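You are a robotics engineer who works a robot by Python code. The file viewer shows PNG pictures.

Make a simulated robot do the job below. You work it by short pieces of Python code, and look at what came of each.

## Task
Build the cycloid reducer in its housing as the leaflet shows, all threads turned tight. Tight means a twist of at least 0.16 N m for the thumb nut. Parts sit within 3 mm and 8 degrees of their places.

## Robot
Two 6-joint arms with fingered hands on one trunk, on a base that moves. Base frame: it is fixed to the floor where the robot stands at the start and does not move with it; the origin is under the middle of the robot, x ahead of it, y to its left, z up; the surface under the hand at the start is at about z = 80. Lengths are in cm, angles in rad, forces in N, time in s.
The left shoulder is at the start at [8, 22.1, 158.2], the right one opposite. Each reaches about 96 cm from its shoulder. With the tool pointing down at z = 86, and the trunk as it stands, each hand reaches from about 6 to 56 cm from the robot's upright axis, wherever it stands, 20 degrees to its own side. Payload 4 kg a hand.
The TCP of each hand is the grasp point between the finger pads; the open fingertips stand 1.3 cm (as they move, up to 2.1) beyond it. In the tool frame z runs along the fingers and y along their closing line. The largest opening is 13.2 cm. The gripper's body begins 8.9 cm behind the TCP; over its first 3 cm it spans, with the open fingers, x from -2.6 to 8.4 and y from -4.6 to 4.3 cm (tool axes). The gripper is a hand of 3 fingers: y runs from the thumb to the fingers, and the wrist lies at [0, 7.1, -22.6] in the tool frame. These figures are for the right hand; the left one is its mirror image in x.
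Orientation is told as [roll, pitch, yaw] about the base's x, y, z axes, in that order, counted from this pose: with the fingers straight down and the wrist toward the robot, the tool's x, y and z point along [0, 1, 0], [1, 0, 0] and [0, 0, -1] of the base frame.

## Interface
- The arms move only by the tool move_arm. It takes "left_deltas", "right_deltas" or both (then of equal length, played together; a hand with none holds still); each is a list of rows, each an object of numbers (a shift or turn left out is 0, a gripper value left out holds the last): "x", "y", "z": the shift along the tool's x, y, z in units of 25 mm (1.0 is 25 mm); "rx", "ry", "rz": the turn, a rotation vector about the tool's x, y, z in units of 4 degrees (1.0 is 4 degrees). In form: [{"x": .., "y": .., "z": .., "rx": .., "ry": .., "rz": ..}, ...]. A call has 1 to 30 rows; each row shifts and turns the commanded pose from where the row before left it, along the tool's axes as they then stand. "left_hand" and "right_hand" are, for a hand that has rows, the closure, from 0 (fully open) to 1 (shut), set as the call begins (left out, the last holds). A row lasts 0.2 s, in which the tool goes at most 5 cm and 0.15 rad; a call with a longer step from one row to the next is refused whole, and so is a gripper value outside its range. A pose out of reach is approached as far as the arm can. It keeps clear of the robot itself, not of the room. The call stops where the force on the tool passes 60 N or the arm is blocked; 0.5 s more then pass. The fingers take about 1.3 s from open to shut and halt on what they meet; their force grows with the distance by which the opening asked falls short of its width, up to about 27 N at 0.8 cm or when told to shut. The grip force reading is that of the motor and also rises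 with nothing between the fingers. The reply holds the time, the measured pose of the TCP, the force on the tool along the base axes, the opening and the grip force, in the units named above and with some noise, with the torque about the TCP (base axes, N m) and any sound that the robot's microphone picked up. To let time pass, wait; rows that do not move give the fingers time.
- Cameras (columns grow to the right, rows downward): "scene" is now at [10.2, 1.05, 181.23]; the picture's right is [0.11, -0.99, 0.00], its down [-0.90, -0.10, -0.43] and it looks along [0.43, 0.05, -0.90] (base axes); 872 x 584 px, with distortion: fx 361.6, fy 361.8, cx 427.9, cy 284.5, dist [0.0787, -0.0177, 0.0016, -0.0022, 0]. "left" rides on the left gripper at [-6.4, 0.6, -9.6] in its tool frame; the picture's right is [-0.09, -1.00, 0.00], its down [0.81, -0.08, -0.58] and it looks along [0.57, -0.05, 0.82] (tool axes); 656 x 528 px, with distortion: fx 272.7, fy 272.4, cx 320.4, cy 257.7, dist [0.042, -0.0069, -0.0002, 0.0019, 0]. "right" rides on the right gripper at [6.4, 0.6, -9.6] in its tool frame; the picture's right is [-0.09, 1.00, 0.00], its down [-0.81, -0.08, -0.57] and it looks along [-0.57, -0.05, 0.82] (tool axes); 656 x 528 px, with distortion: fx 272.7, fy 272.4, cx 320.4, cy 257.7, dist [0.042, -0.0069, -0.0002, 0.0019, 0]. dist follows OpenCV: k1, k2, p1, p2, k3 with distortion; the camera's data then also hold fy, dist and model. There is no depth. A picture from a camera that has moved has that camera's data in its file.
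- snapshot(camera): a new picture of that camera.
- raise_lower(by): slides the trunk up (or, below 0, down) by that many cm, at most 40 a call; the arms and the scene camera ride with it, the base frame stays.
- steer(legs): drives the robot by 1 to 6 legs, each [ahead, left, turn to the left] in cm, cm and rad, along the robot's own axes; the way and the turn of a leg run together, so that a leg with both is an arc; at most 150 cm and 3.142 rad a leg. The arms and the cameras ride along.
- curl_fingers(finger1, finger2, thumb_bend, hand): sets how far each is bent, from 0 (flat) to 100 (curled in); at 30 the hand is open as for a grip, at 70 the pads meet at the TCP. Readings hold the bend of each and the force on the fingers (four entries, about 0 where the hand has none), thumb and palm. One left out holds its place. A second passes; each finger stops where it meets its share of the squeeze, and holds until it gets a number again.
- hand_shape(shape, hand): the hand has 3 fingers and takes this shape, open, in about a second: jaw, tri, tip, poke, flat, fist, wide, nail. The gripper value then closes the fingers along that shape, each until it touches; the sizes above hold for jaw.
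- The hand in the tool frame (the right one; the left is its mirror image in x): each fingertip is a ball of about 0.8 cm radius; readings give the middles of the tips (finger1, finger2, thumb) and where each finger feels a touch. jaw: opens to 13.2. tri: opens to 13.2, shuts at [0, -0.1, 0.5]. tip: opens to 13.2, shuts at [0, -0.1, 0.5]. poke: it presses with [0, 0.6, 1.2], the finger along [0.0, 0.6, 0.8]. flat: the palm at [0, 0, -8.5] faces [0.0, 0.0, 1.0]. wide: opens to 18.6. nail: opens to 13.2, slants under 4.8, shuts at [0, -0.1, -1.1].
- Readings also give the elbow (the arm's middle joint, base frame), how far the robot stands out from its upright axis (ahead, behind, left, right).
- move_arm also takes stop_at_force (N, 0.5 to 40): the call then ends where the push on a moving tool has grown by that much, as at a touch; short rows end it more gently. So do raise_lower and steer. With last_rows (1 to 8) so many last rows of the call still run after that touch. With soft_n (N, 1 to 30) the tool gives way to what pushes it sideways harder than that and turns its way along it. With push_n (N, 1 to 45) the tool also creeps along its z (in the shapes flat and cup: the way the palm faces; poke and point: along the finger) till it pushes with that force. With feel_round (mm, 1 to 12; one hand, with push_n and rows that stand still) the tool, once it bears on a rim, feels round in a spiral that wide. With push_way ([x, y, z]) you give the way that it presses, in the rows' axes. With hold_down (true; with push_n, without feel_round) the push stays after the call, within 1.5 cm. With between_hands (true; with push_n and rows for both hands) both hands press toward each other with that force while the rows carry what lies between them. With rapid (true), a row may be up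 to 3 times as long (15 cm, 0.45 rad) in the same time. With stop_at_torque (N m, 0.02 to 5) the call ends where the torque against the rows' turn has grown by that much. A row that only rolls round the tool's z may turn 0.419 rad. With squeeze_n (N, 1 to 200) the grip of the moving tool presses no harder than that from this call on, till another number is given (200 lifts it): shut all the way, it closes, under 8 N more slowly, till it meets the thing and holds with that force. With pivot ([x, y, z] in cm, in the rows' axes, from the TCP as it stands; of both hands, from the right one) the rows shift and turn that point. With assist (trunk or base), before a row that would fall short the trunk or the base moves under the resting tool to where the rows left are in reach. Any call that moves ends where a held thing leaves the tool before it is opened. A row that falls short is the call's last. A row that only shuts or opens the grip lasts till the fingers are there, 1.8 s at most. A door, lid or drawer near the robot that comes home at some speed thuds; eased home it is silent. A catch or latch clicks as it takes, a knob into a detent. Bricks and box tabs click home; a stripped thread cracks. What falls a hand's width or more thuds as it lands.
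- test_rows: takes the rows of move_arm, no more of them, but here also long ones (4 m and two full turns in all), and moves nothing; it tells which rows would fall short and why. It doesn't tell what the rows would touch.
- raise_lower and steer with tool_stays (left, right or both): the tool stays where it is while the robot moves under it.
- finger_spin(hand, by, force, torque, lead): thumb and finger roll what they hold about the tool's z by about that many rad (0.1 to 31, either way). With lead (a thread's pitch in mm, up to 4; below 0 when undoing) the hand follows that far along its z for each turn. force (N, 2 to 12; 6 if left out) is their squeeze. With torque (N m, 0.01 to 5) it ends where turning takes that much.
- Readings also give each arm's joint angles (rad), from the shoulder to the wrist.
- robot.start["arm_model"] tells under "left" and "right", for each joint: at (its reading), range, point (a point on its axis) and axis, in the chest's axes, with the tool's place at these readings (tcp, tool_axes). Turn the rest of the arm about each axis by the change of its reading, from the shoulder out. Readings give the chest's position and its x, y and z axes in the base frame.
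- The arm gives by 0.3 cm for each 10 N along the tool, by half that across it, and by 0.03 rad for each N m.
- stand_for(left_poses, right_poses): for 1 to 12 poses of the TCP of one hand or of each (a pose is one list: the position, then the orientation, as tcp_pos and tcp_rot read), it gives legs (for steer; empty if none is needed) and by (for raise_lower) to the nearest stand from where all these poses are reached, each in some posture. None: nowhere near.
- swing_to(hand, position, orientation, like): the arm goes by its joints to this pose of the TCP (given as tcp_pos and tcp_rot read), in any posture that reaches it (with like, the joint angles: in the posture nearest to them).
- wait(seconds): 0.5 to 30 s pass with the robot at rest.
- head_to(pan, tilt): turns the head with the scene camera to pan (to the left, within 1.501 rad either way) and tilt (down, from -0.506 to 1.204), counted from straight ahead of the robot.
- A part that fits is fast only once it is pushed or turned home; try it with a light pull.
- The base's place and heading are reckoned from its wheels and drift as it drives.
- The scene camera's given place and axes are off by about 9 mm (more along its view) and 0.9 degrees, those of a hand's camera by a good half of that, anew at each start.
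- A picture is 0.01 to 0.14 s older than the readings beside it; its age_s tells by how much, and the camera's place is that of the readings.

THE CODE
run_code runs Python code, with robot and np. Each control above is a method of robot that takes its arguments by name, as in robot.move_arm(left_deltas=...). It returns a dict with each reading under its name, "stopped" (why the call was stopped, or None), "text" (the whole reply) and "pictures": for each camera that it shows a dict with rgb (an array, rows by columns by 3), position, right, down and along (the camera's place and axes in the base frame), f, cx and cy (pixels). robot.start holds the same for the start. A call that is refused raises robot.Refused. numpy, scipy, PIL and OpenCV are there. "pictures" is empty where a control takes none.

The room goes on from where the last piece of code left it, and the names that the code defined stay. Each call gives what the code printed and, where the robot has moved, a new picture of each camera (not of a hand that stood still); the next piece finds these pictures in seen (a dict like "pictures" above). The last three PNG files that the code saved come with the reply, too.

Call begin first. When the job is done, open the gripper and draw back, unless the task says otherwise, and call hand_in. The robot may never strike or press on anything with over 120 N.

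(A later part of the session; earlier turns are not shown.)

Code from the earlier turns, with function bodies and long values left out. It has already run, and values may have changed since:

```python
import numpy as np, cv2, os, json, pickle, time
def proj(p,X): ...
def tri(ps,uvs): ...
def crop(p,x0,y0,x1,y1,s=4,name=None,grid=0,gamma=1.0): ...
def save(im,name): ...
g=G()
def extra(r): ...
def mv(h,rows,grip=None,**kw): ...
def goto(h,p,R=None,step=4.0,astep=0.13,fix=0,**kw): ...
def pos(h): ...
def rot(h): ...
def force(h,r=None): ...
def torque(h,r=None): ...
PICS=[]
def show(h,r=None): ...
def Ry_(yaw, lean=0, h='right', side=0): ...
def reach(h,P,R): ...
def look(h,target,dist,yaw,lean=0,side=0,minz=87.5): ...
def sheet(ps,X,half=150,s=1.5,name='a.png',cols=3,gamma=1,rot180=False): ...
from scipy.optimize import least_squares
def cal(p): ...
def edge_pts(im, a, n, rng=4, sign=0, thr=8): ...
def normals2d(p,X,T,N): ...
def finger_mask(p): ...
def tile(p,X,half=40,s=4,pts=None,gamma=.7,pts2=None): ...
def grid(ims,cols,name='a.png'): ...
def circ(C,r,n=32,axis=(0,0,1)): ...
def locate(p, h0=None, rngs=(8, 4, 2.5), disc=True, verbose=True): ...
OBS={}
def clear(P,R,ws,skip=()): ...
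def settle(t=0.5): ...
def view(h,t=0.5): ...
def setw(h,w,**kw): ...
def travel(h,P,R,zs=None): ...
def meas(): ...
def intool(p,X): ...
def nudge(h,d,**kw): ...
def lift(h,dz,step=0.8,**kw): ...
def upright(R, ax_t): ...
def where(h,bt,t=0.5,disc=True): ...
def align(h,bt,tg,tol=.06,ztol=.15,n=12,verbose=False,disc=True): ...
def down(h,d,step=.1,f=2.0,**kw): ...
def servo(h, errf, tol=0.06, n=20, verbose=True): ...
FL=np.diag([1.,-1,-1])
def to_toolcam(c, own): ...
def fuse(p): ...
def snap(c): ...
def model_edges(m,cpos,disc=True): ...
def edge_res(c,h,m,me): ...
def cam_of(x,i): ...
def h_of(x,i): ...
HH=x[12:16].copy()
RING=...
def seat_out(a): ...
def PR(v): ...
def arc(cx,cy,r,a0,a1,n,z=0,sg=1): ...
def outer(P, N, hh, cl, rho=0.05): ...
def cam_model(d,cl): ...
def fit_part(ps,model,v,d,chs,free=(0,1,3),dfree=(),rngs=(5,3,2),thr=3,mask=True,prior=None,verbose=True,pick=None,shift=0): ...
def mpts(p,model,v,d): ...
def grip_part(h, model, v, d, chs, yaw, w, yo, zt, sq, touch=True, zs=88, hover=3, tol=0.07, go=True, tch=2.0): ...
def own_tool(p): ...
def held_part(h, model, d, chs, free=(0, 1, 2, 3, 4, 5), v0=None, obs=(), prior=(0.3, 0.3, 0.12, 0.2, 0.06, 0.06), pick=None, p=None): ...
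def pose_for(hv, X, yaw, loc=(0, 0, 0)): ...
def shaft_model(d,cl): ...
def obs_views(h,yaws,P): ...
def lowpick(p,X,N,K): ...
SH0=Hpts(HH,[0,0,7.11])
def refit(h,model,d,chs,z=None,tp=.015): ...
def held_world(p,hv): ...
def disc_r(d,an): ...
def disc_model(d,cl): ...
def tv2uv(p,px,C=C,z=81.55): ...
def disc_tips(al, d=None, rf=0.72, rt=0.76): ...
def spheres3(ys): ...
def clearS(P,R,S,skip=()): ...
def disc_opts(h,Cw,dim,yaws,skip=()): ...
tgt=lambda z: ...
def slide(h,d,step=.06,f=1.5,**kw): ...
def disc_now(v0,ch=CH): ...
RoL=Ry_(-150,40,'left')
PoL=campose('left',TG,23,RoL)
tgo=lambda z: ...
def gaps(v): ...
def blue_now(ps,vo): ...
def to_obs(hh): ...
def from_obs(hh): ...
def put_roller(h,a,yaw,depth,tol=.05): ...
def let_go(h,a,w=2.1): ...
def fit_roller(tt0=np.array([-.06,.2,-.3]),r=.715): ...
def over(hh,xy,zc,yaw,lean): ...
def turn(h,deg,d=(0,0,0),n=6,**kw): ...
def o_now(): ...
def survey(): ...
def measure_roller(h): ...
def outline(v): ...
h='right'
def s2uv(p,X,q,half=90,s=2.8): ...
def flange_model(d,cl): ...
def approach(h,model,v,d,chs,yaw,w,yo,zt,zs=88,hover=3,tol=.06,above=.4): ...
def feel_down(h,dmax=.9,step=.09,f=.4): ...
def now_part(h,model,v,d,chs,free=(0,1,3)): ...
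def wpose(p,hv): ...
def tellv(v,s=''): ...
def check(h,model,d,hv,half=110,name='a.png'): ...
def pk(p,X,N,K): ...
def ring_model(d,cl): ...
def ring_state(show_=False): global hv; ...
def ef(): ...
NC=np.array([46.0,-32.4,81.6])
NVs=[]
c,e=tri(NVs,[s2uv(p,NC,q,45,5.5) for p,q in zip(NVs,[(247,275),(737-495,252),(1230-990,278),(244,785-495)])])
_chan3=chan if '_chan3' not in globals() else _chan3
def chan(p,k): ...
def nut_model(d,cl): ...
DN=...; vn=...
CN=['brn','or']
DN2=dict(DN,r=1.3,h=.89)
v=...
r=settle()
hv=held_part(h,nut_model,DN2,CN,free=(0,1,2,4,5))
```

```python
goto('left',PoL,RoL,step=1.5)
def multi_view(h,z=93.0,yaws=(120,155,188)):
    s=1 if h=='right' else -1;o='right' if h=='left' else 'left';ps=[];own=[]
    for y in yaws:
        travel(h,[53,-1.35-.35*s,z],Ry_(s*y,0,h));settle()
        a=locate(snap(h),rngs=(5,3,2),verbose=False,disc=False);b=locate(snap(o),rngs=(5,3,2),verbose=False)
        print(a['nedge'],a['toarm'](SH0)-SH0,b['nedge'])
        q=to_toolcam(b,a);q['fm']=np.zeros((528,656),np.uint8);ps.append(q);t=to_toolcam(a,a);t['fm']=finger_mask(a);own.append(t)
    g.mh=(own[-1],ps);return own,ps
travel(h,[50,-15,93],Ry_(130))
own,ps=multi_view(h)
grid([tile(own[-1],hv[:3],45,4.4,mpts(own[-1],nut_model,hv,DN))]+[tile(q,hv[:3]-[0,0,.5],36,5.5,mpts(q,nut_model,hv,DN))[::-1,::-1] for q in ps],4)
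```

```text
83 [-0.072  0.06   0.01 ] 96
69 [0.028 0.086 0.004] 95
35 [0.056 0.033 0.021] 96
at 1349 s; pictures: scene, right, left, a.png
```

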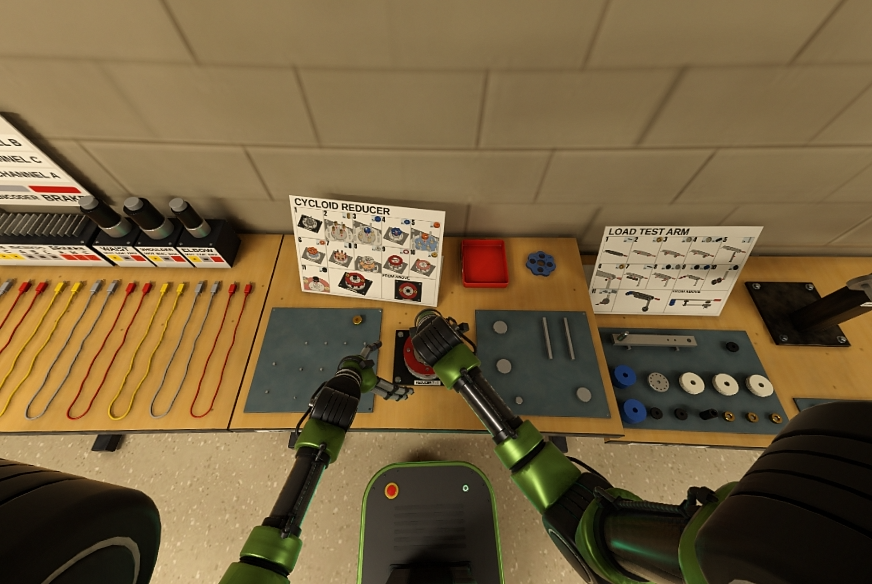

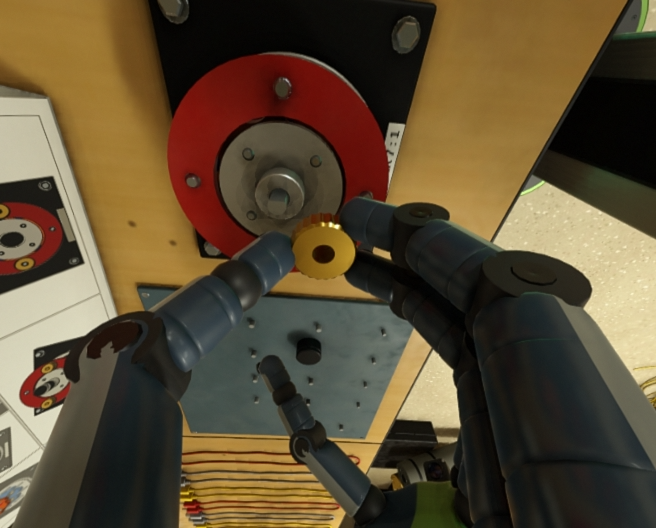

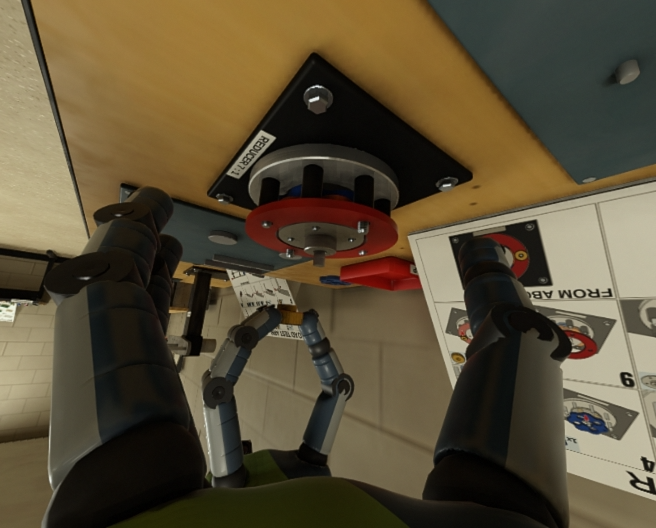

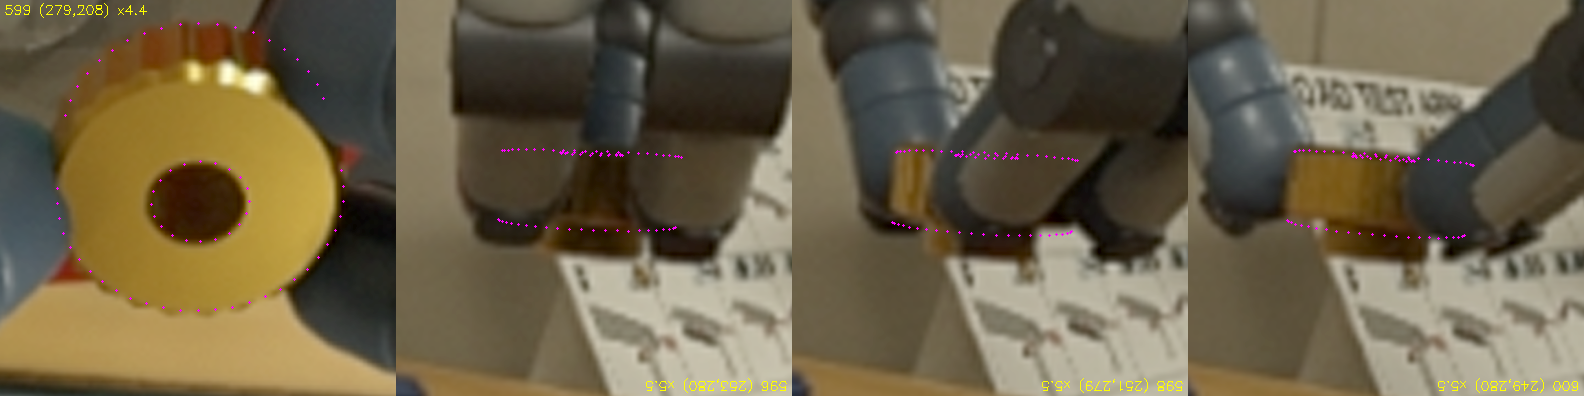

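```python
def nut_side(d,cl):
    # outline of head and collar seen from the side, and of the top seen from above
    Ps,Ns,Ts,K=[],[],[],[]
    ph=np.arctan2(cl[1],cl[0]);D=np.hypot(cl[0],cl[1])
    if cl[2]>5:
        P,N=arc(0,0,d['r'],0,2*np.pi,48);far=((cl-P)*N).sum(1)<0;Ps.append(P);Ns.append(N);K.append(np.where(far,0,-1));Ts.append(np.cross([0,0,1.],N))
        P,N=arc(0,0,d['rb'],0,2*np.pi,24,sg=-1);Ps.append(P);Ns.append(N);K.append(np.ones(24));Ts.append(np.cross([0,0,1.],N))
    else:
        for r,z0,z1 in((d['r'],-.15,-d['h']+.15),(d['rc'],-d['h']-.15,-d['H']+.08)):
            for sg in(1,-1):
                a=ph+sg*np.arccos(r/D);n=np.array([np.cos(a),np.sin(a),0]);z=np.linspace(z0,z1,5)
                Ps.append(r*n+np.outer(z,[0,0,1]));Ns.append(np.tile(n,(5,1)));Ts.append(np.tile([0,0,1.],(5,1)));K.append(np.zeros(5))
        for r,z,a0,up in((d['r']-.05,0,ph+np.pi*(cl[2]>0),1),(d['rc']-.03,-d['H'],ph,-1),(d['r']-.05,-d['h'],ph,-1)):
            P,N=arc(0,0,r,a0-1.2,a0+1.2,16,z=z);Ps.append(P);Ts.append(np.cross([0,0,1.],N));Ns.append(np.tile([0,0,up*1.],(16,1)))
            K.append(np.where((z==-d['h'])&(np.abs(P[:,:2]@[-np.sin(ph),np.cos(ph)])<d['rc']+.1),-1,0))
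    return np.vstack(Ps),np.vstack(Ns),np.vstack(Ts),np.concatenate(K)
def fit_nut(views,v,d,dfree=(),rngs=(3,2,1.5),model=nut_side,chs=('brass','or'),test=None):
    v=np.array(v,float);d=dict(d);free=[0,1,2,4,5];x=np.r_[v[free],[d[k] for k in dfree]];x0=x.copy();pr=np.r_[.3,.3,.2,.08,.08,[.3]*len(dfree)]
    def un(x): w=v.copy();w[free]=x[:5];return w,dict(d,**dict(zip(dfree,x[5:])))
    for rng in rngs:
        w,dd=un(x);R=PR(w);M=[]
        for p in views:
            cl=(p['position']-w[:3])@R;P,N,T,K=model(dd,cl);uv,n=normals2d(p,P@R.T+w[:3],T@R.T,N@R.T);e=uv.copy();ok=np.zeros(len(P),bool)
            for j,ch in enumerate(chs):
                k=K==j
                if k.any(): e[k],ok[k],_=edge_pts(chan(p,ch),uv[k],n[k],rng,-1,2.5)
            im=p['rgb'].astype(float);f=lambda q:im[q[:,1].round().astype(int).clip(0,527),q[:,0].round().astype(int).clip(0,655)]
            ci,co=f(e-2*n),f(e+2*n)
            ok&=(K==1)|((ci[:,0]>2.3*ci[:,2]+8)&(co[:,0]<1.9*co[:,2])&(co.max(1)>70)) if test is None else test(ci,co,K)
            if 'tips' in p or p['fm'].any():
                ij=np.round(e).astype(int);ok&=p['fm'][ij[:,1].clip(0,527),ij[:,0].clip(0,655)]==0
            M.append((e[ok],n[ok],ok,cl))
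        def res(x,split=False):
            w,dd=un(x);R=PR(w);o=[((proj(p,model(dd,cl)[0][ok]@R.T+w[:3])-e)*n).sum(1) if ok.any() else np.zeros(0) for p,(e,n,ok,cl) in zip(views,M)]
            return o if split else np.concatenate(o+[(x-x0)/pr*.4])
        x=least_squares(res,x,loss='soft_l1',f_scale=.4,x_scale=.1).x
    w,dd=un(x);print('pos',w[:3],'tilt',np.degrees(w[4:]),{k:round(float(dd[k]),3) for k in dfree},[(len(a),round(float(np.median(np.abs(a))),2)) for a in res(x,True) if len(a)])
    ims=[]
    for p,(e,n,ok,cl) in zip(views,M):
        P=model(dd,cl)[0]@PR(w).T+w[:3]
        ims.append(tile(p,w[:3],45,4.4,P[~ok],pts2=P[ok]) if cl[2]>5 else tile(p,w[:3]-[0,0,.7],30,6.6,P[~ok],pts2=P[ok])[::-1,::-1])
    grid(ims[-4:],4);return w,dd
DN=dict(r=1.257,h=.95,rb=.43,rc=.72,H=1.42)
hv,DN=fit_nut(own+ps,np.r_[hv[:4],0,0],DN,('h','rc','H'))
```

```text
pos [-0.099 -0.079 -0.121] tilt [ 2.018 -0.559] {'h': 0.853, 'rc': 0.706, 'H': 1.39} [(24, 0.16), (24, 0.14), (24, 0.12), (2, 0.05), (15, 0.1)]
at 1349 s; pictures: a.png
```

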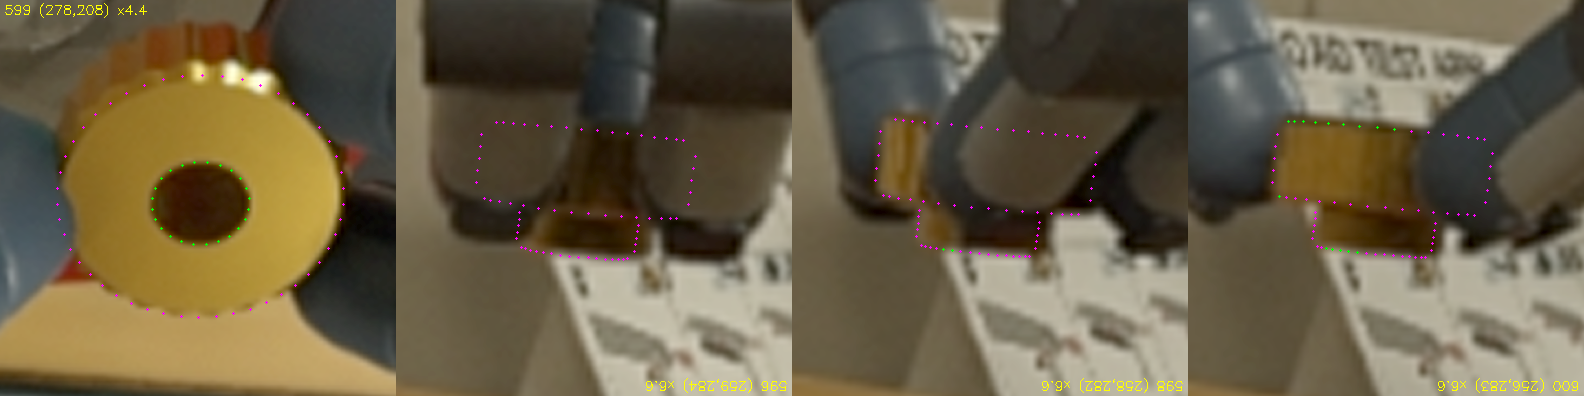

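```python
def tst(ci,co,K):
    b=lambda c:(c[:,0]*.6+c[:,1]*.4-c[:,2])/(c[:,0]*.6+c[:,1]*.4+15)
    return (K==1)|((b(ci)>.42)&(b(co)<b(ci)-.15))
hv,DN=fit_nut(own[-1:]+ps,np.r_[-.085,-.1,-.12,0,-.03,-.01],dict(DN,h=.88,rc=.72,H=1.4),('h','rc','H'),chs=('brn','or'),test=tst)
```

```text
pos [-0.03  -0.079 -0.012] tilt [0.729 0.384] {'h': 1.012, 'rc': 0.749, 'H': 1.465} [(27, 0.06), (28, 0.16), (30, 0.28), (43, 0.12)]
at 1349 s; pictures: a.png
```

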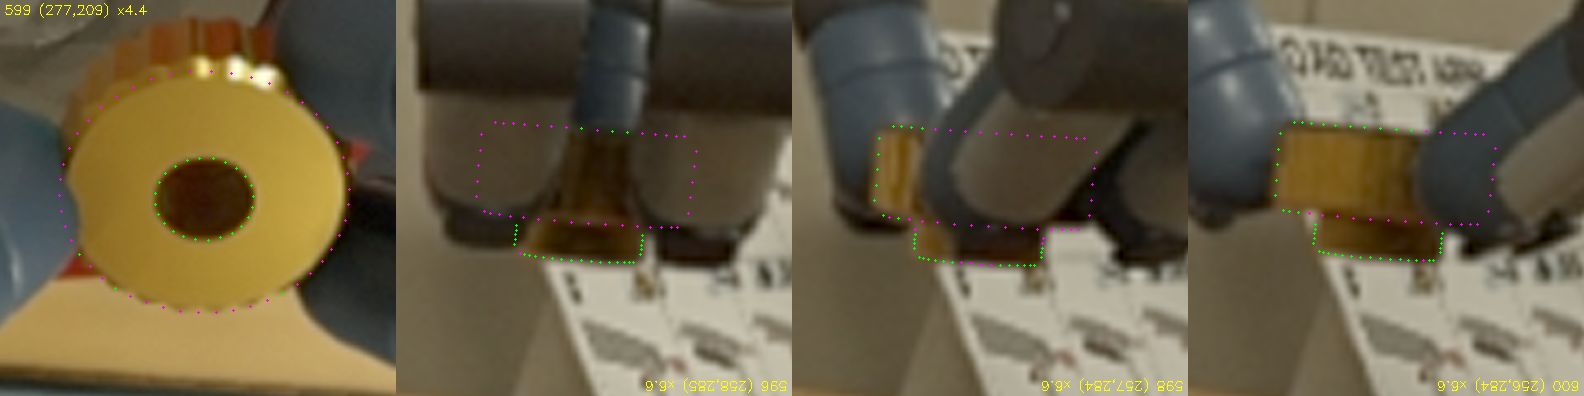

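```python
def vec_turn(h,deg,n,pv,dz=0.,**kw):
    # turn about the true vertical through the tool point pv; deg>0 is counter-clockwise from above
    a=rot(h).T@[0,0,1.];row=dict(rx=float(a[0]*deg/4/n),ry=float(a[1]*deg/4/n),rz=float(a[2]*deg/4/n),x=float(a[0]*dz/n/2.5),y=float(a[1]*dz/n/2.5),z=float(a[2]*dz/n/2.5))
    return mv(h,[row]*n,pivot=[float(x) for x in pv],**kw)
def yaw_of(h): return np.degrees(np.arctan2(rot(h)[1,1],rot(h)[0,1]))%360
bt=FL@(hv[:3]+PR(hv)@[0,0,-DN['H']]);tt=FL@hv[:3];print(bt)
tg=RING[270];R=upright(Ry_(145,0,h),bt-tt)
OBS['p270']=(*RING[270][:2],HH[2]+5.45,.39)
for y in (88,110,130,150,170,190):
    Rr=Ry_(y,0,h);P=np.r_[tg[:2],HH[2]+4.7]-Rr@bt;print(y,clear(P,Rr,[1.9,3.2],['p270','redring','flange','R270']),round(reach(h,P,Rr),2))
travel(h,tg+[0,0,3.5]-R@bt,R);goto(h,tg+[0,0,.6]-R@bt,R,step=.6,stop_at_force=3.5)
align(h,bt,tg+[0,0,.3],.035,n=20,disc=False)
r=down(h,.75,.05,3.0);r=settle();B=where(h,bt,disc=False);print('bottom',B-tg);show(h)
b=locate(snap('left'),rngs=(5,3,2),verbose=False);a=g.last
grid([tile(a,tg+[0,0,1.2],60,5,pts=circ(tg+[0,0,B[2]-tg[2]+DN['H']],.43,16)),tile(b,tg,40,7.5,pts=circ(tg,.39,12),pts2=circ(B,.72,16))[::-1,::-1]],2)
```

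```text
[-0.049  0.088  1.477]
88 (0.4, 'o225') 0.24
110 (0.12, 'hub') 0.43
130 (0.46, 'hub') 0.64
150 (0.47, 'o225') 0.87
170 (0.98, 'o225') 0.78
190 (1.02, 'R225') 0.27
aligned [-0.007 -0.024 -0.025] edges 65 rms 0.08
STOPPED: stopped in row 11 (right hand): the force on the tool changed by as much as was asked; the commanded pose now lies on the row's line, as far along as the tool got
bottom [-0.029  0.014 -0.099]
right t 1359.0 pos [55.11 -6.52 87.78] rpy [  0.6   0.1 145. ] F [-0.4  2.5  2.2] T [0.01 0.01 0.  ] w 1.9 gf 7.0 ff [4.6, 2.9, 0.1, 0.1, 6.2, 0.0] []
at 1359 s; pictures: scene, right, a.png
```

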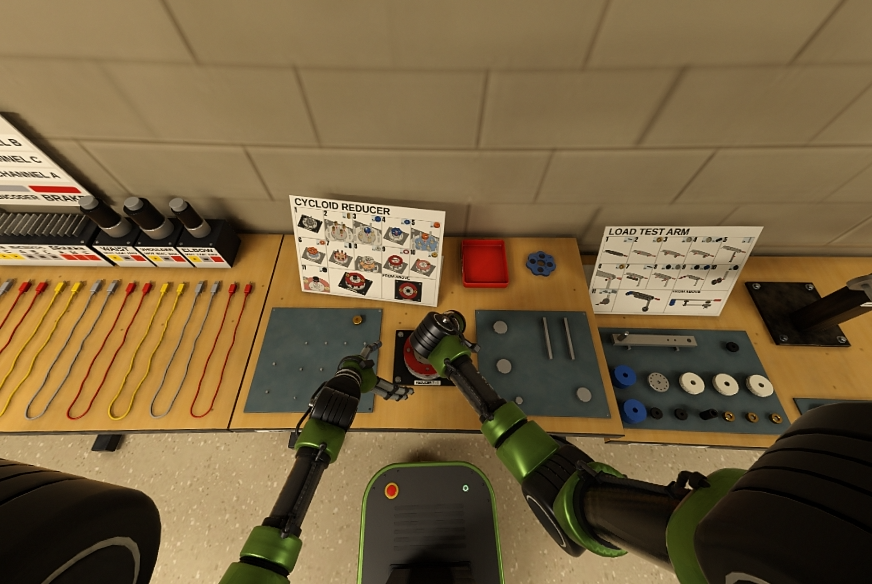

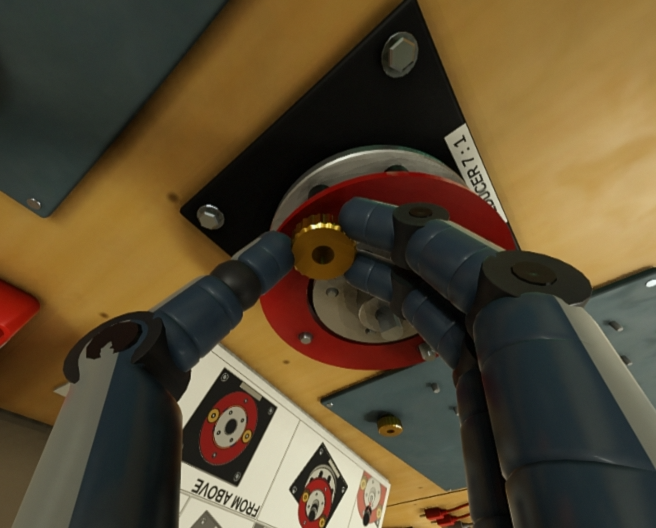

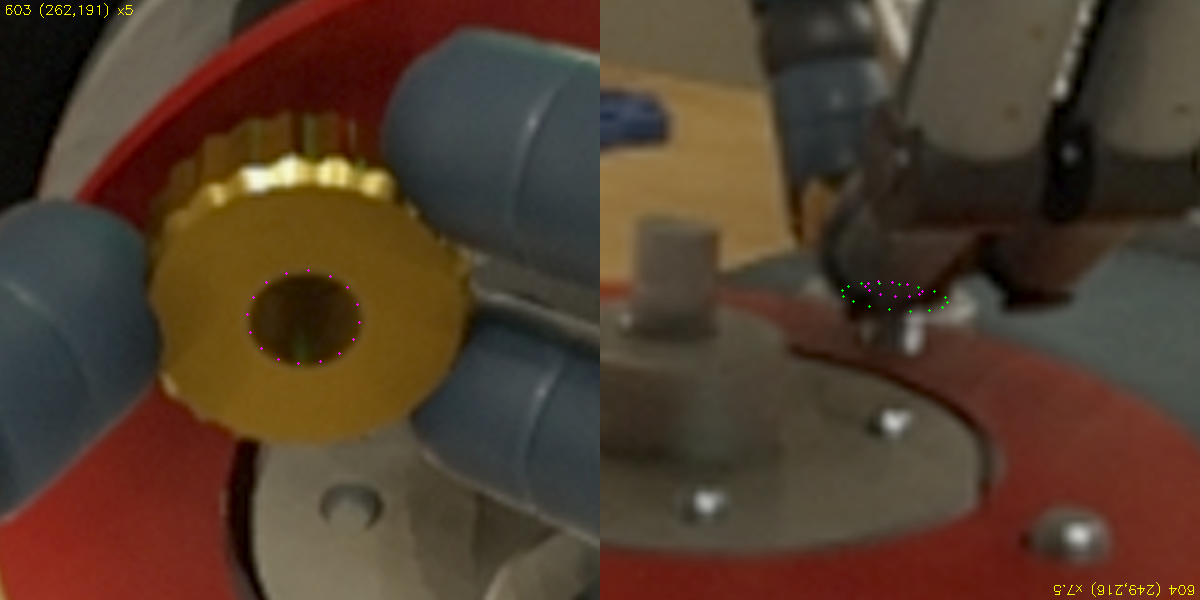

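```python
def mf(h,t=1.0):
    r=settle(t);return force(h),torque(h)
print(mf(h))
def ease(h,n=4,tol=1.0,gain=.025):
    for k in range(n):
        F,T=mf(h)
        if np.hypot(*F[:2])<tol: break
        d=np.clip(F[:2]*gain,-.08,.08);slide(h,[d[0],d[1],0],.1,0)
    print('eased',F,T);return F
ease(h);print('bottom',where(h,bt,disc=False)-tg)
r=vec_turn(h,188-yaw_of(h),10,bt,push_n=2);print(extra(r));print(mf(h),'bottom',where(h,bt,disc=False)-tg,g.last['nedge']);show(h)
b=locate(snap('left'),rngs=(5,3,2),verbose=False);a=g.last
grid([tile(a,tg+[0,0,1.2],60,5),tile(b,tg,40,7.5,pts=circ(tg,.39,12))[::-1,::-1]],2)
```

```text
(array([0.301, 1.356, 0.6  ]), array([ 0.007,  0.044, -0.02 ]))
eased [-0.697 -0.118  0.   ] [-0.01  -0.003 -0.03 ]
bottom [-0.028  0.024 -0.072]
["right joints allow a turn about the tool's z of: [2.443, -0.175]"]
(array([-0.331, -1.261,  1.5  ]), array([ 0.032, -0.   , -0.13 ])) bottom [ 0.039 -0.047 -0.17 ] 33
right t 1367.0 pos [55.12 -6.61 87.65] rpy [   0.6    0.5 -171.8] F [ 0.1 -0.5  1.5] T [ 0.01  0.01 -0.13] w 1.83 gf 7.1 ff [3.8, 4.8, 0.0, 0.0, 7.0, 0.0] []
at 1367 s; pictures: scene, right, a.png
```

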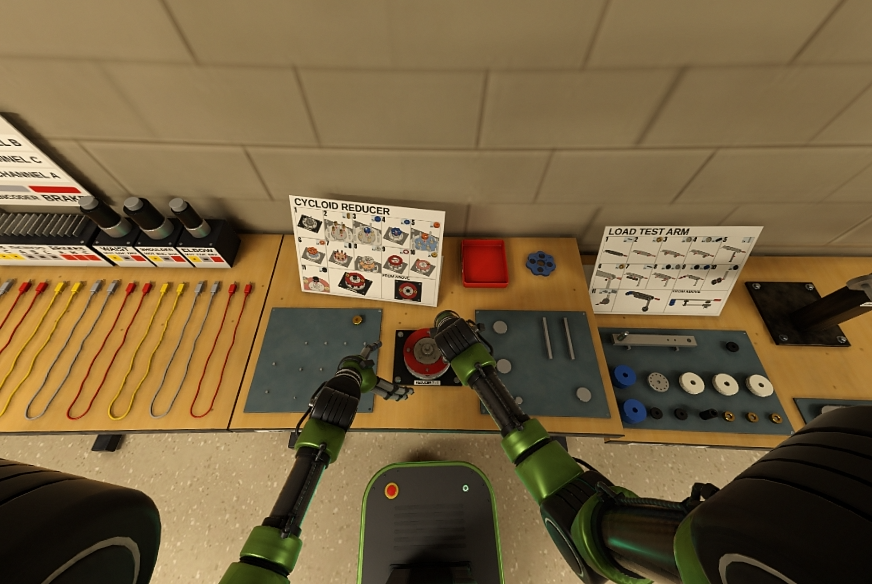

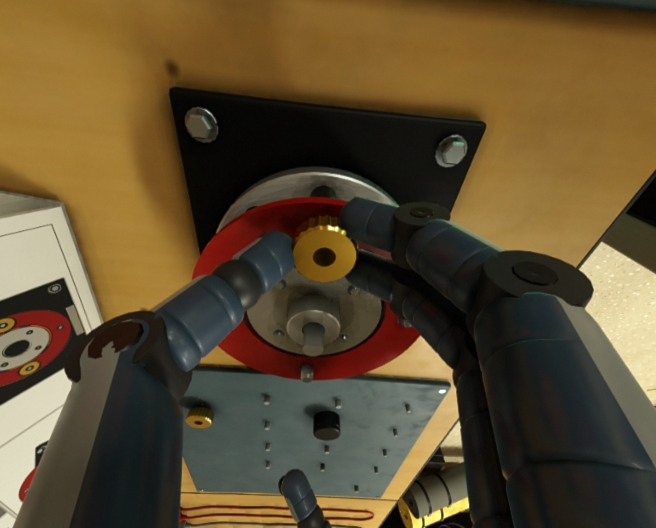

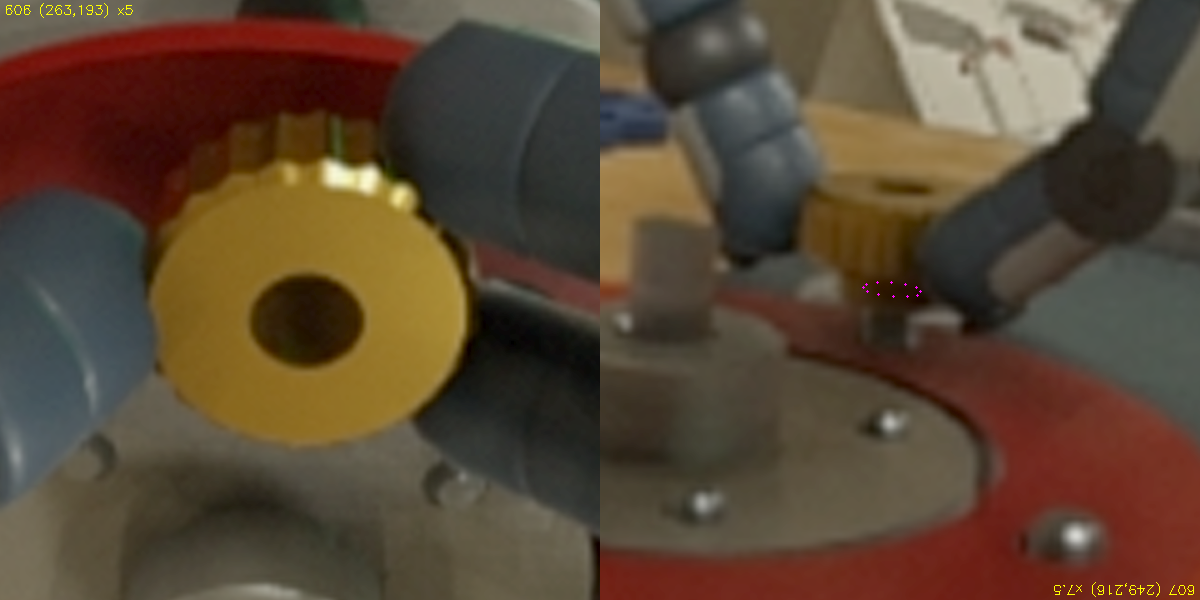

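```python
for k in range(4):
    r=vec_turn(h,-15,4,bt,push_n=2);F,T=mf(h);print('yaw %.1f'%yaw_of(h),F,T,'z %.2f'%pos(h)[2],[e for e in extra(r) if 'joints allow' not in e],g.st[h+'_finger forces'])
    if T[2]>.1: break
print('bottom',where(h,bt,disc=False)-tg,g.last['nedge'])
b=locate(snap('left'),rngs=(5,3,2),verbose=False);a=g.last
grid([tile(a,tg+[0,0,1.2],60,5),tile(b,tg,40,7.5,pts=circ(tg,.39,12))[::-1,::-1]],2)
```

```text
yaw 173.2 [-0.339 -1.894  1.   ] [0.    0.032 0.01 ] z 87.72 [] [6.2, 3.3, 0.1, 0.0, 6.4, 0.1]
yaw 158.3 [ 0.199 -1.931  1.2  ] [-0.031  0.032  0.04 ] z 87.62 [] [5.2, 2.9, 0.0, 0.1, 6.8, 0.0]
yaw 143.2 [-2.106 -1.62   1.6  ] [-0.003  0.041  0.07 ] z 87.60 [] [5.8, 3.3, 0.0, 0.0, 6.5, 0.0]
yaw 128.5 [-2.011 -1.589  2.3  ] [0.013 0.025 0.02 ] z 87.59 [] [6.1, 3.3, 0.1, 0.0, 6.4, 0.0]
bottom [-0.04  -0.028 -0.264] 67
at 1377 s; pictures: scene, right, a.png
```

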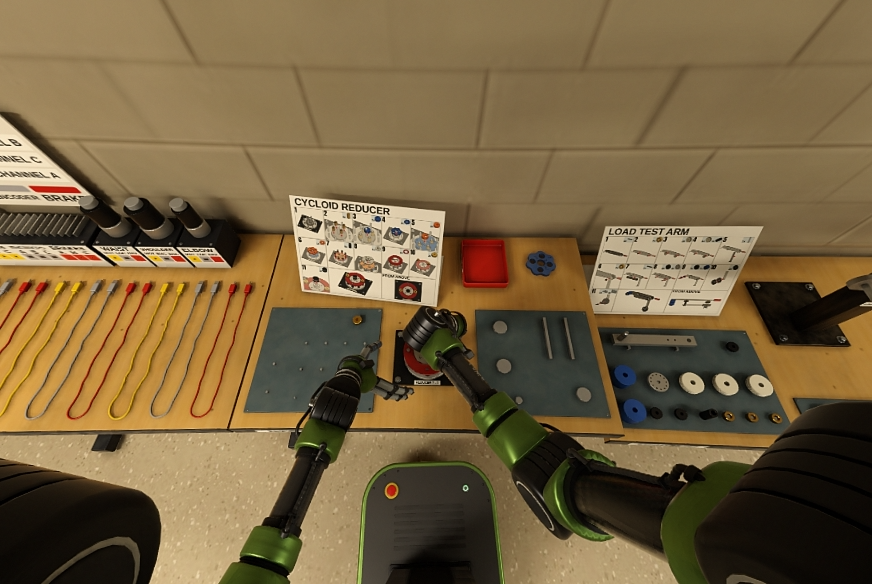

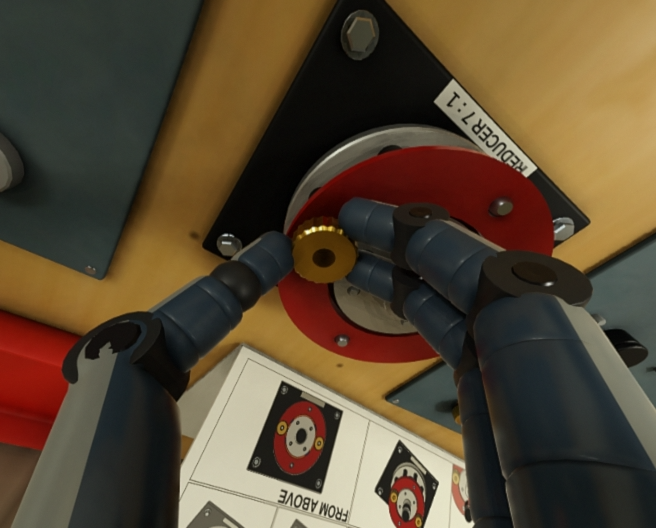

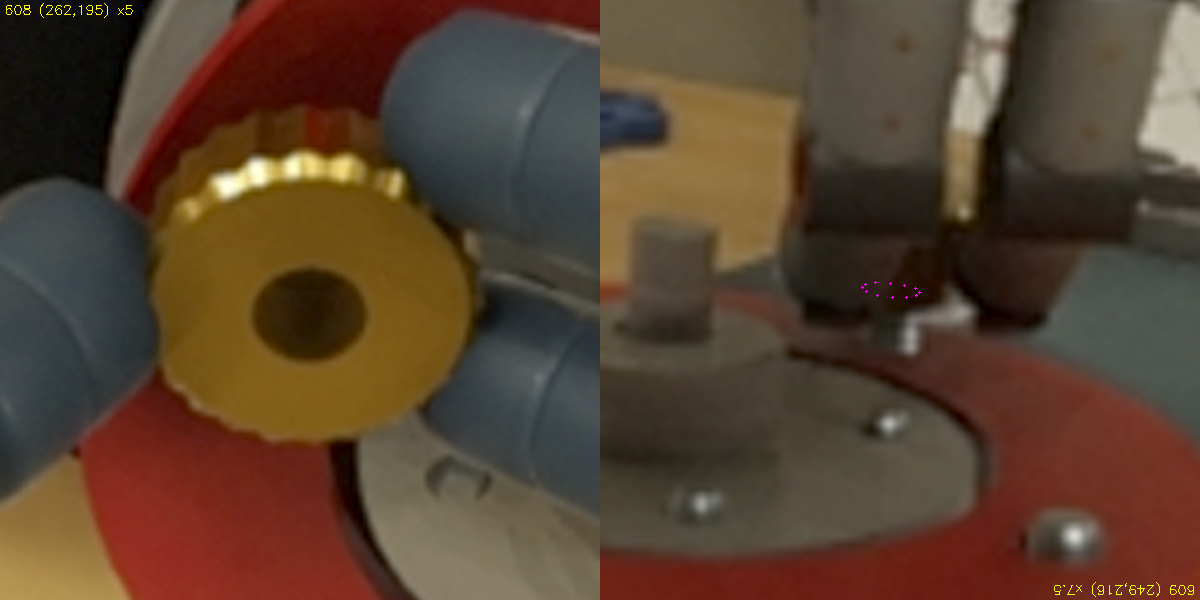

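```python
ease(h)
r=vec_turn(h,92-yaw_of(h),8,bt,push_n=2,stop_at_torque=.12);F,T=mf(h);print('yaw %.1f'%yaw_of(h),F,T);ease(h)
z0=where(h,bt,disc=False)-tg;print(z0)
for k in range(4):
    lift(h,.08,.08);F,T=mf(h);print('lift',k,F,T,where(h,bt,disc=False)-tg)
    if F[2]<-2.0: break
b=locate(snap('left'),rngs=(5,3,2),verbose=False);a=g.last
grid([tile(a,tg+[0,0,1.2],60,5),tile(b,tg,40,7.5,pts=circ(tg,.39,12))[::-1,::-1]],2)
```

```text
eased [-0.453 -0.88   2.   ] [0.006 0.013 0.02 ]
yaw 91.8 [-0.331 -1.261  1.8  ] [ 0.026  0.019 -0.01 ]
eased [ 0.153 -0.476  1.4  ] [ 0.013 -0.006  0.03 ]
[-0.084  0.025 -0.272]
lift 0 [-1.223  0.868 -0.8  ] [0.01  0.035 0.06 ] [-0.07   0.    -0.233]
lift 1 [ 0.286  0.092 -3.2  ] [-0.041 -0.003  0.02 ] [-0.082  0.013 -0.194]
at 1389 s; pictures: scene, right, a.png
```

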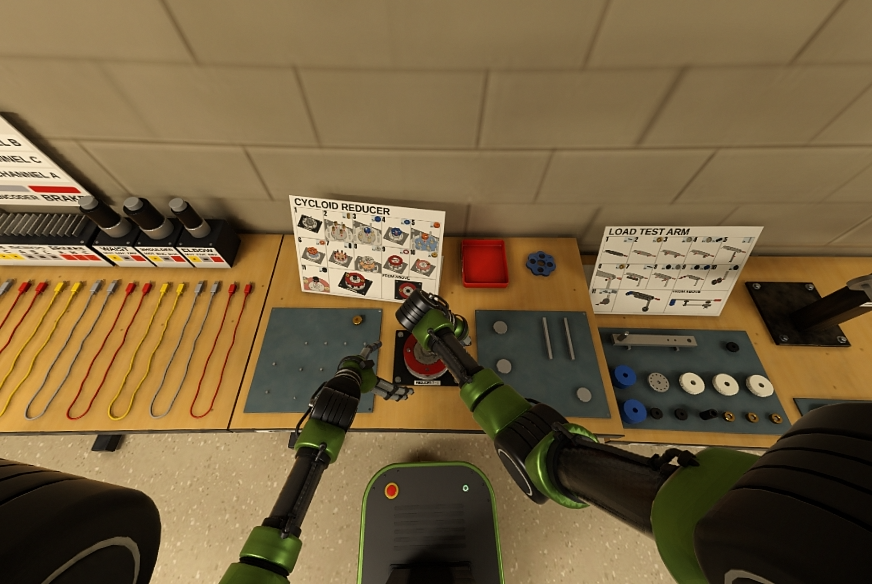

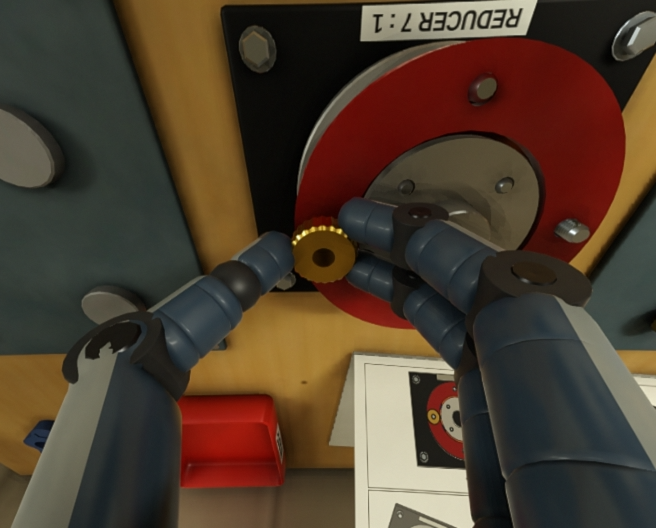

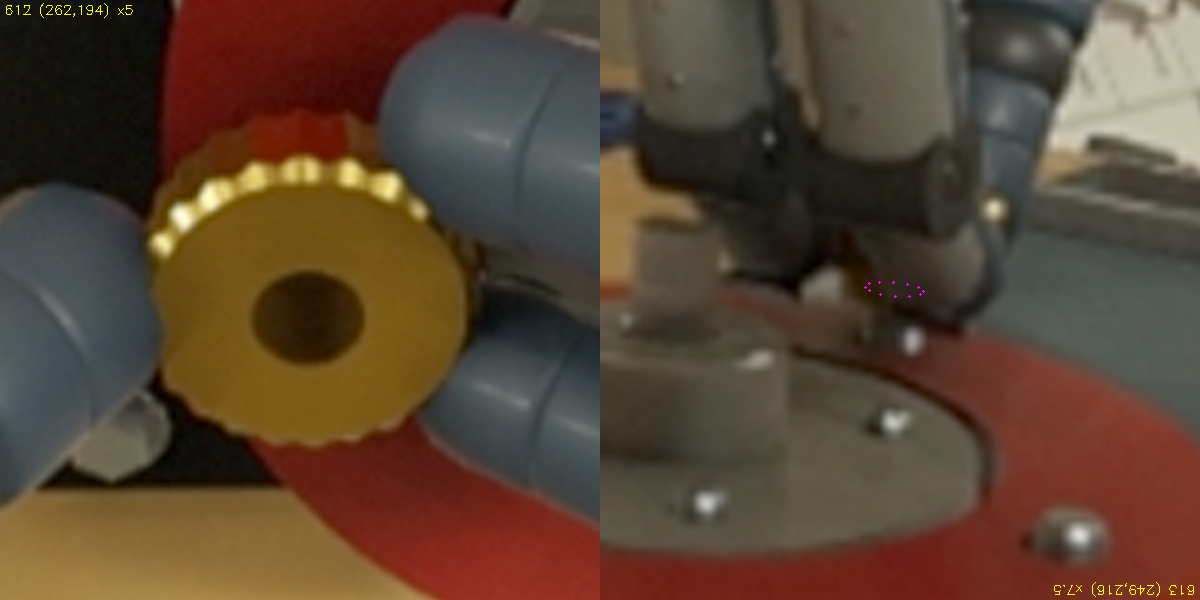

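```python
def bore_model(d,cl):
    P,N=arc(0,0,d['rb'],0,2*np.pi,24,sg=-1);return P,N,np.zeros(24)
def nut_top(h,a_,zguess,obs=True):
    o='right' if h=='left' else 'left';b=locate(snap(o),rngs=(5,3,2),verbose=False)
    def mod(d,cl):
        P,N=arc(0,0,1.2,0,2*np.pi,48);far=((cl-P)*N).sum(1)<-.5*np.hypot(*cl[:2]);P2,N2=arc(0,0,.43,0,2*np.pi,16,sg=-1)
        return np.vstack([P,P2]),np.vstack([N,N2]),np.r_[np.where(far,0,-1),np.ones(16)]
    v,_=fit_part([b],mod,np.r_[RING[a_][:2],zguess,0,0,0],{},['brn','or'],(2,),rngs=(3,2,1.5),verbose=False,mask=False,thr=2)
    g.bview=b;g.btile=tile(b,v[:3]-[0,0,.7],30,5,mpts(b,mod,v,{}))[::-1,::-1];return v[2]
def centre_on_nut(h,a_,ztop,zt=.02,tol=.06):
    def ef():
        p=view(h);v,_=fit_part([p],bore_model,np.r_[RING[a_][:2],ztop,0,0,0]+np.r_[g.off,0,0,0],DN,['or'],(0,1),rngs=(6,3,1.5),verbose=False,mask=False)
        g.pv=p;return intool(p,v[:3])-[-.03*(1 if h=='right' else -1),.1,zt]
    return servo(h,ef,np.array([tol,tol,.12]),12,False)
def stroke(h,a_,sq=7,y0=188,y1=92,tq=None,n=12):
    s=1 if h=='right' else -1;pv=[-.03*s,.1,.5];ya,yb=(y0,y1) if h=='right' else (360-y1,360-y0)
    setw(h,2.9);d=ya-yaw_of(h);vec_turn(h,d,int(abs(d)/8)+1,pv);settle()
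    g.nz=nut_top(h,a_,g.nz-.03);e=centre_on_nut(h,a_,g.nz)
    mv(h,[{}],1.0,squeeze_n=sq);F0,T0=mf(h,.5);ff=g.st[h+'_finger forces']
    if np.hypot(*F0[:2])>2.5: ease(h,3,1.5)
    kw={} if tq is None else dict(stop_at_torque=tq)
    r=vec_turn(h,yb-ya,n,pv,dz=-.03,**kw);F,T=mf(h)
    print('top %.2f'%(g.nz-HH[2]),'F0',F0,'ff',[ff[i] for i in(0,1,4)],'-> yaw %.0f'%yaw_of(h),'F',F,'Tz %.3f'%T[2],[e for e in extra(r) if 'joints allow' not in e])
    return T[2]
g.off=np.array([.03,.05,.02]);g.nz=tg[2]-.2+DN['H'];ims=[]
down(h,.1,.05,0)
for k in range(3):
    T=stroke(h,270);ims.append(g.btile)
    if T>.09: break
grid(ims,len(ims))
```

```text
top 6.82 F0 [0.35  0.217 0.7  ] ff [2.1, 1.9, 4.1] -> yaw 92 F [-0.564  0.449 -0.4  ] Tz 0.040 []
top 6.79 F0 [1.238 0.397 0.2  ] ff [1.8, 2.9, 6.0] -> yaw 92 F [ 0.248 -0.446 -1.2  ] Tz 0.000 []
top 6.76 F0 [ 0.949 -0.011  0.1  ] ff [2.9, 3.3, 7.2] -> yaw 92 F [ 0.923 -2.225  0.5  ] Tz 0.030 []
at 1424 s; pictures: scene, a.png
```

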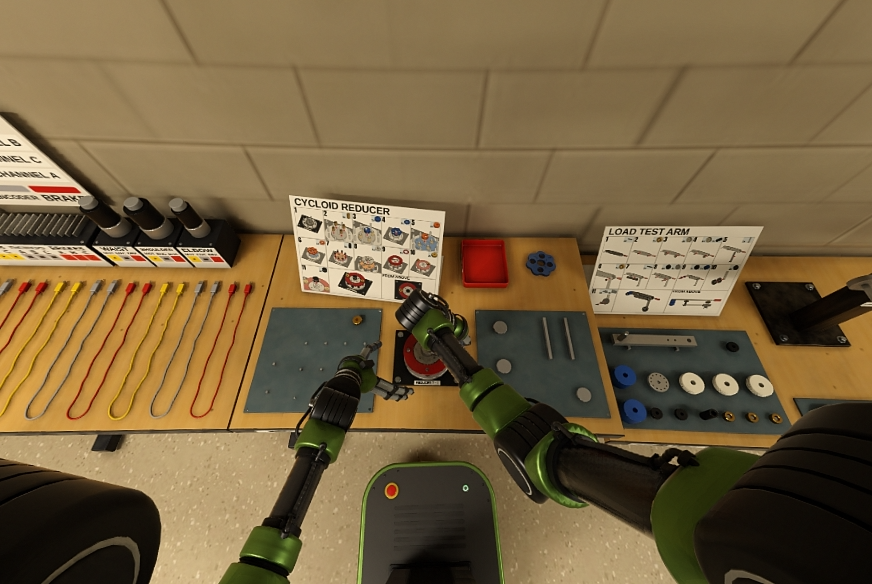

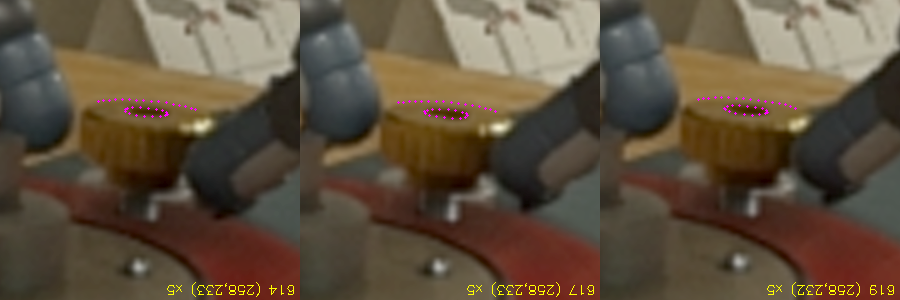

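```python
centre_on_nut.__defaults__=(.14,.06);ims=[]
for k in range(10):
    T=stroke(h,270);ims.append(g.btile)
    if T>.09: break
grid(ims,5)
```

```text
top 6.73 F0 [0.956 0.621 1.1  ] ff [3.1, 3.4, 7.1] -> yaw 92 F [ 2.626 -2.624 -0.5  ] Tz 0.030 []
top 6.69 F0 [ 0.446  0.248 -0.2  ] ff [3.2, 3.2, 7.2] -> yaw 92 F [-0.818 -2.362 -0.5  ] Tz 0.020 []
top 6.66 F0 [ 0.724 -0.293  1.   ] ff [3.2, 2.6, 6.1] -> yaw 92 F [ 0.74  -1.653 -0.7  ] Tz 0.040 []
top 6.63 F0 [ 0.815 -0.579 -0.6  ] ff [3.2, 2.8, 7.3] -> yaw 92 F [-1.108 -2.77  -0.3  ] Tz 0.020 []
top 6.58 F0 [-1.901 -0.294 -0.1  ] ff [3.7, 2.9, 5.9] -> yaw 92 F [ 0.263 -1.806  0.5  ] Tz 0.040 []
top 6.56 F0 [-0.038 -0.537 -0.2  ] ff [2.0, 2.0, 3.4] -> yaw 92 F [ 0.138 -1.741  0.   ] Tz 0.010 []
top 6.53 F0 [ 0.465 -0.796  0.1  ] ff [3.5, 3.0, 6.9] -> yaw 92 F [ 0.179 -0.888 -0.4  ] Tz 0.020 []
top 6.50 F0 [ 1.162 -0.678 -0.6  ] ff [2.8, 2.8, 7.5] -> yaw 92 F [ 1.075 -2.701  0.3  ] Tz 0.010 []
top 6.48 F0 [ 0.484  0.785 -0.1  ] ff [2.1, 1.3, 4.0] -> yaw 92 F [ 1.307 -1.786 -0.5  ] Tz 0.040 []
top 6.44 F0 [ 0.084 -0.918 -0.4  ] ff [2.4, 3.0, 5.9] -> yaw 92 F [-3.646 -0.748 -0.4  ] Tz 0.020 []
at 1540 s; pictures: scene, a.png
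```

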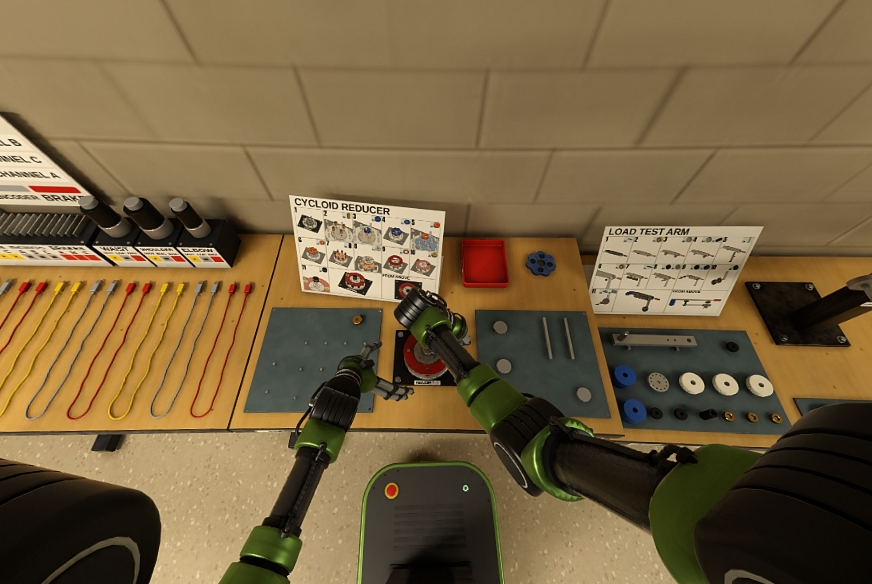

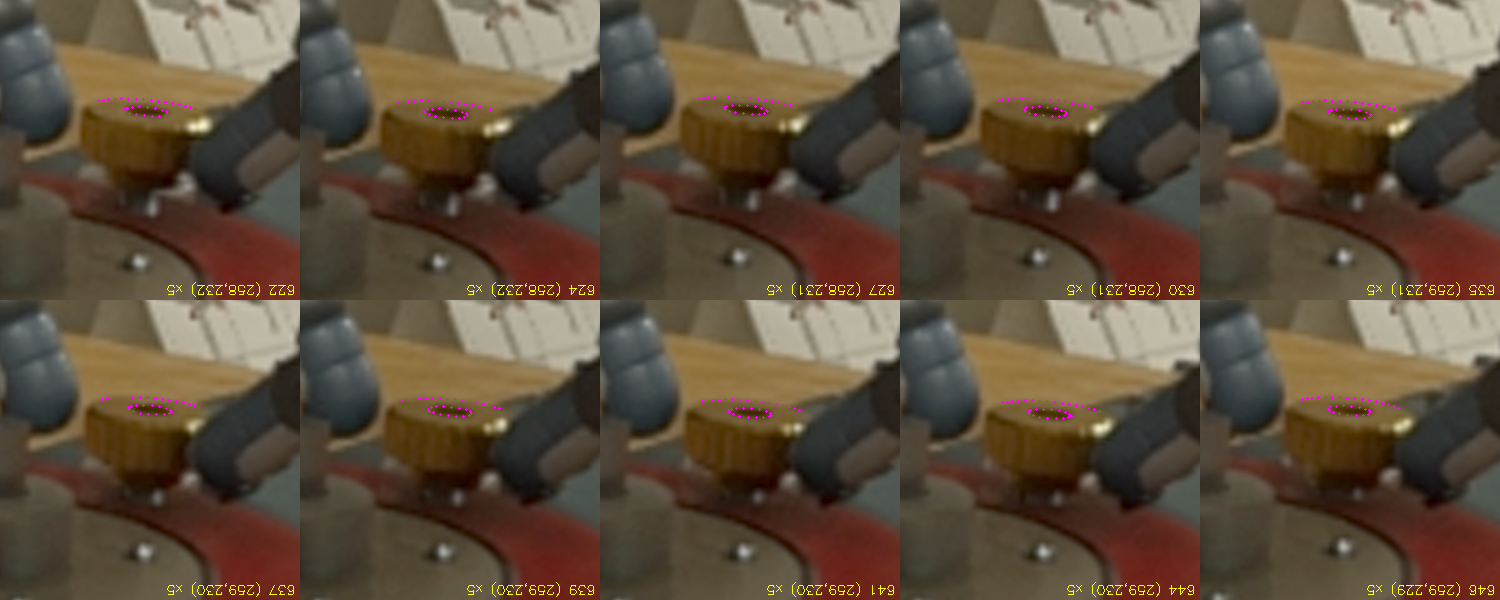

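```python
ims=[]
for k in range(10):
    T=stroke(h,270);ims.append(g.btile)
    if T>.085: break
grid(ims,5)
```

```text
top 6.42 F0 [ 0.697  0.118 -0.1  ] ff [3.0, 3.0, 7.0] -> yaw 92 F [-2.004 -0.957  0.   ] Tz 0.040 []
top 6.37 F0 [ 1.768 -0.274  0.   ] ff [2.3, 1.5, 5.0] -> yaw 92 F [ 0.301 -1.269  0.3  ] Tz 0.030 []
top 6.34 F0 [ 0.571  0.183 -0.8  ] ff [3.2, 2.9, 7.0] -> yaw 92 F [ 0.736 -1.969  1.   ] Tz 0.040 []
top 6.30 F0 [1.269 0.301 0.7  ] ff [3.0, 2.7, 7.2] -> yaw 92 F [-0.331 -1.261  0.3  ] Tz 0.010 []
top 6.26 F0 [-1.608  0.43   0.   ] ff [2.9, 3.2, 4.1] -> yaw 92 F [-1.212  1.817  0.6  ] Tz -0.010 []
top 6.23 F0 [0.667 0.214 0.1  ] ff [3.1, 2.9, 7.4] -> yaw 92 F [-2.167 -1.429  0.3  ] Tz 0.090 []
at 1611 s; pictures: scene, a.png
```

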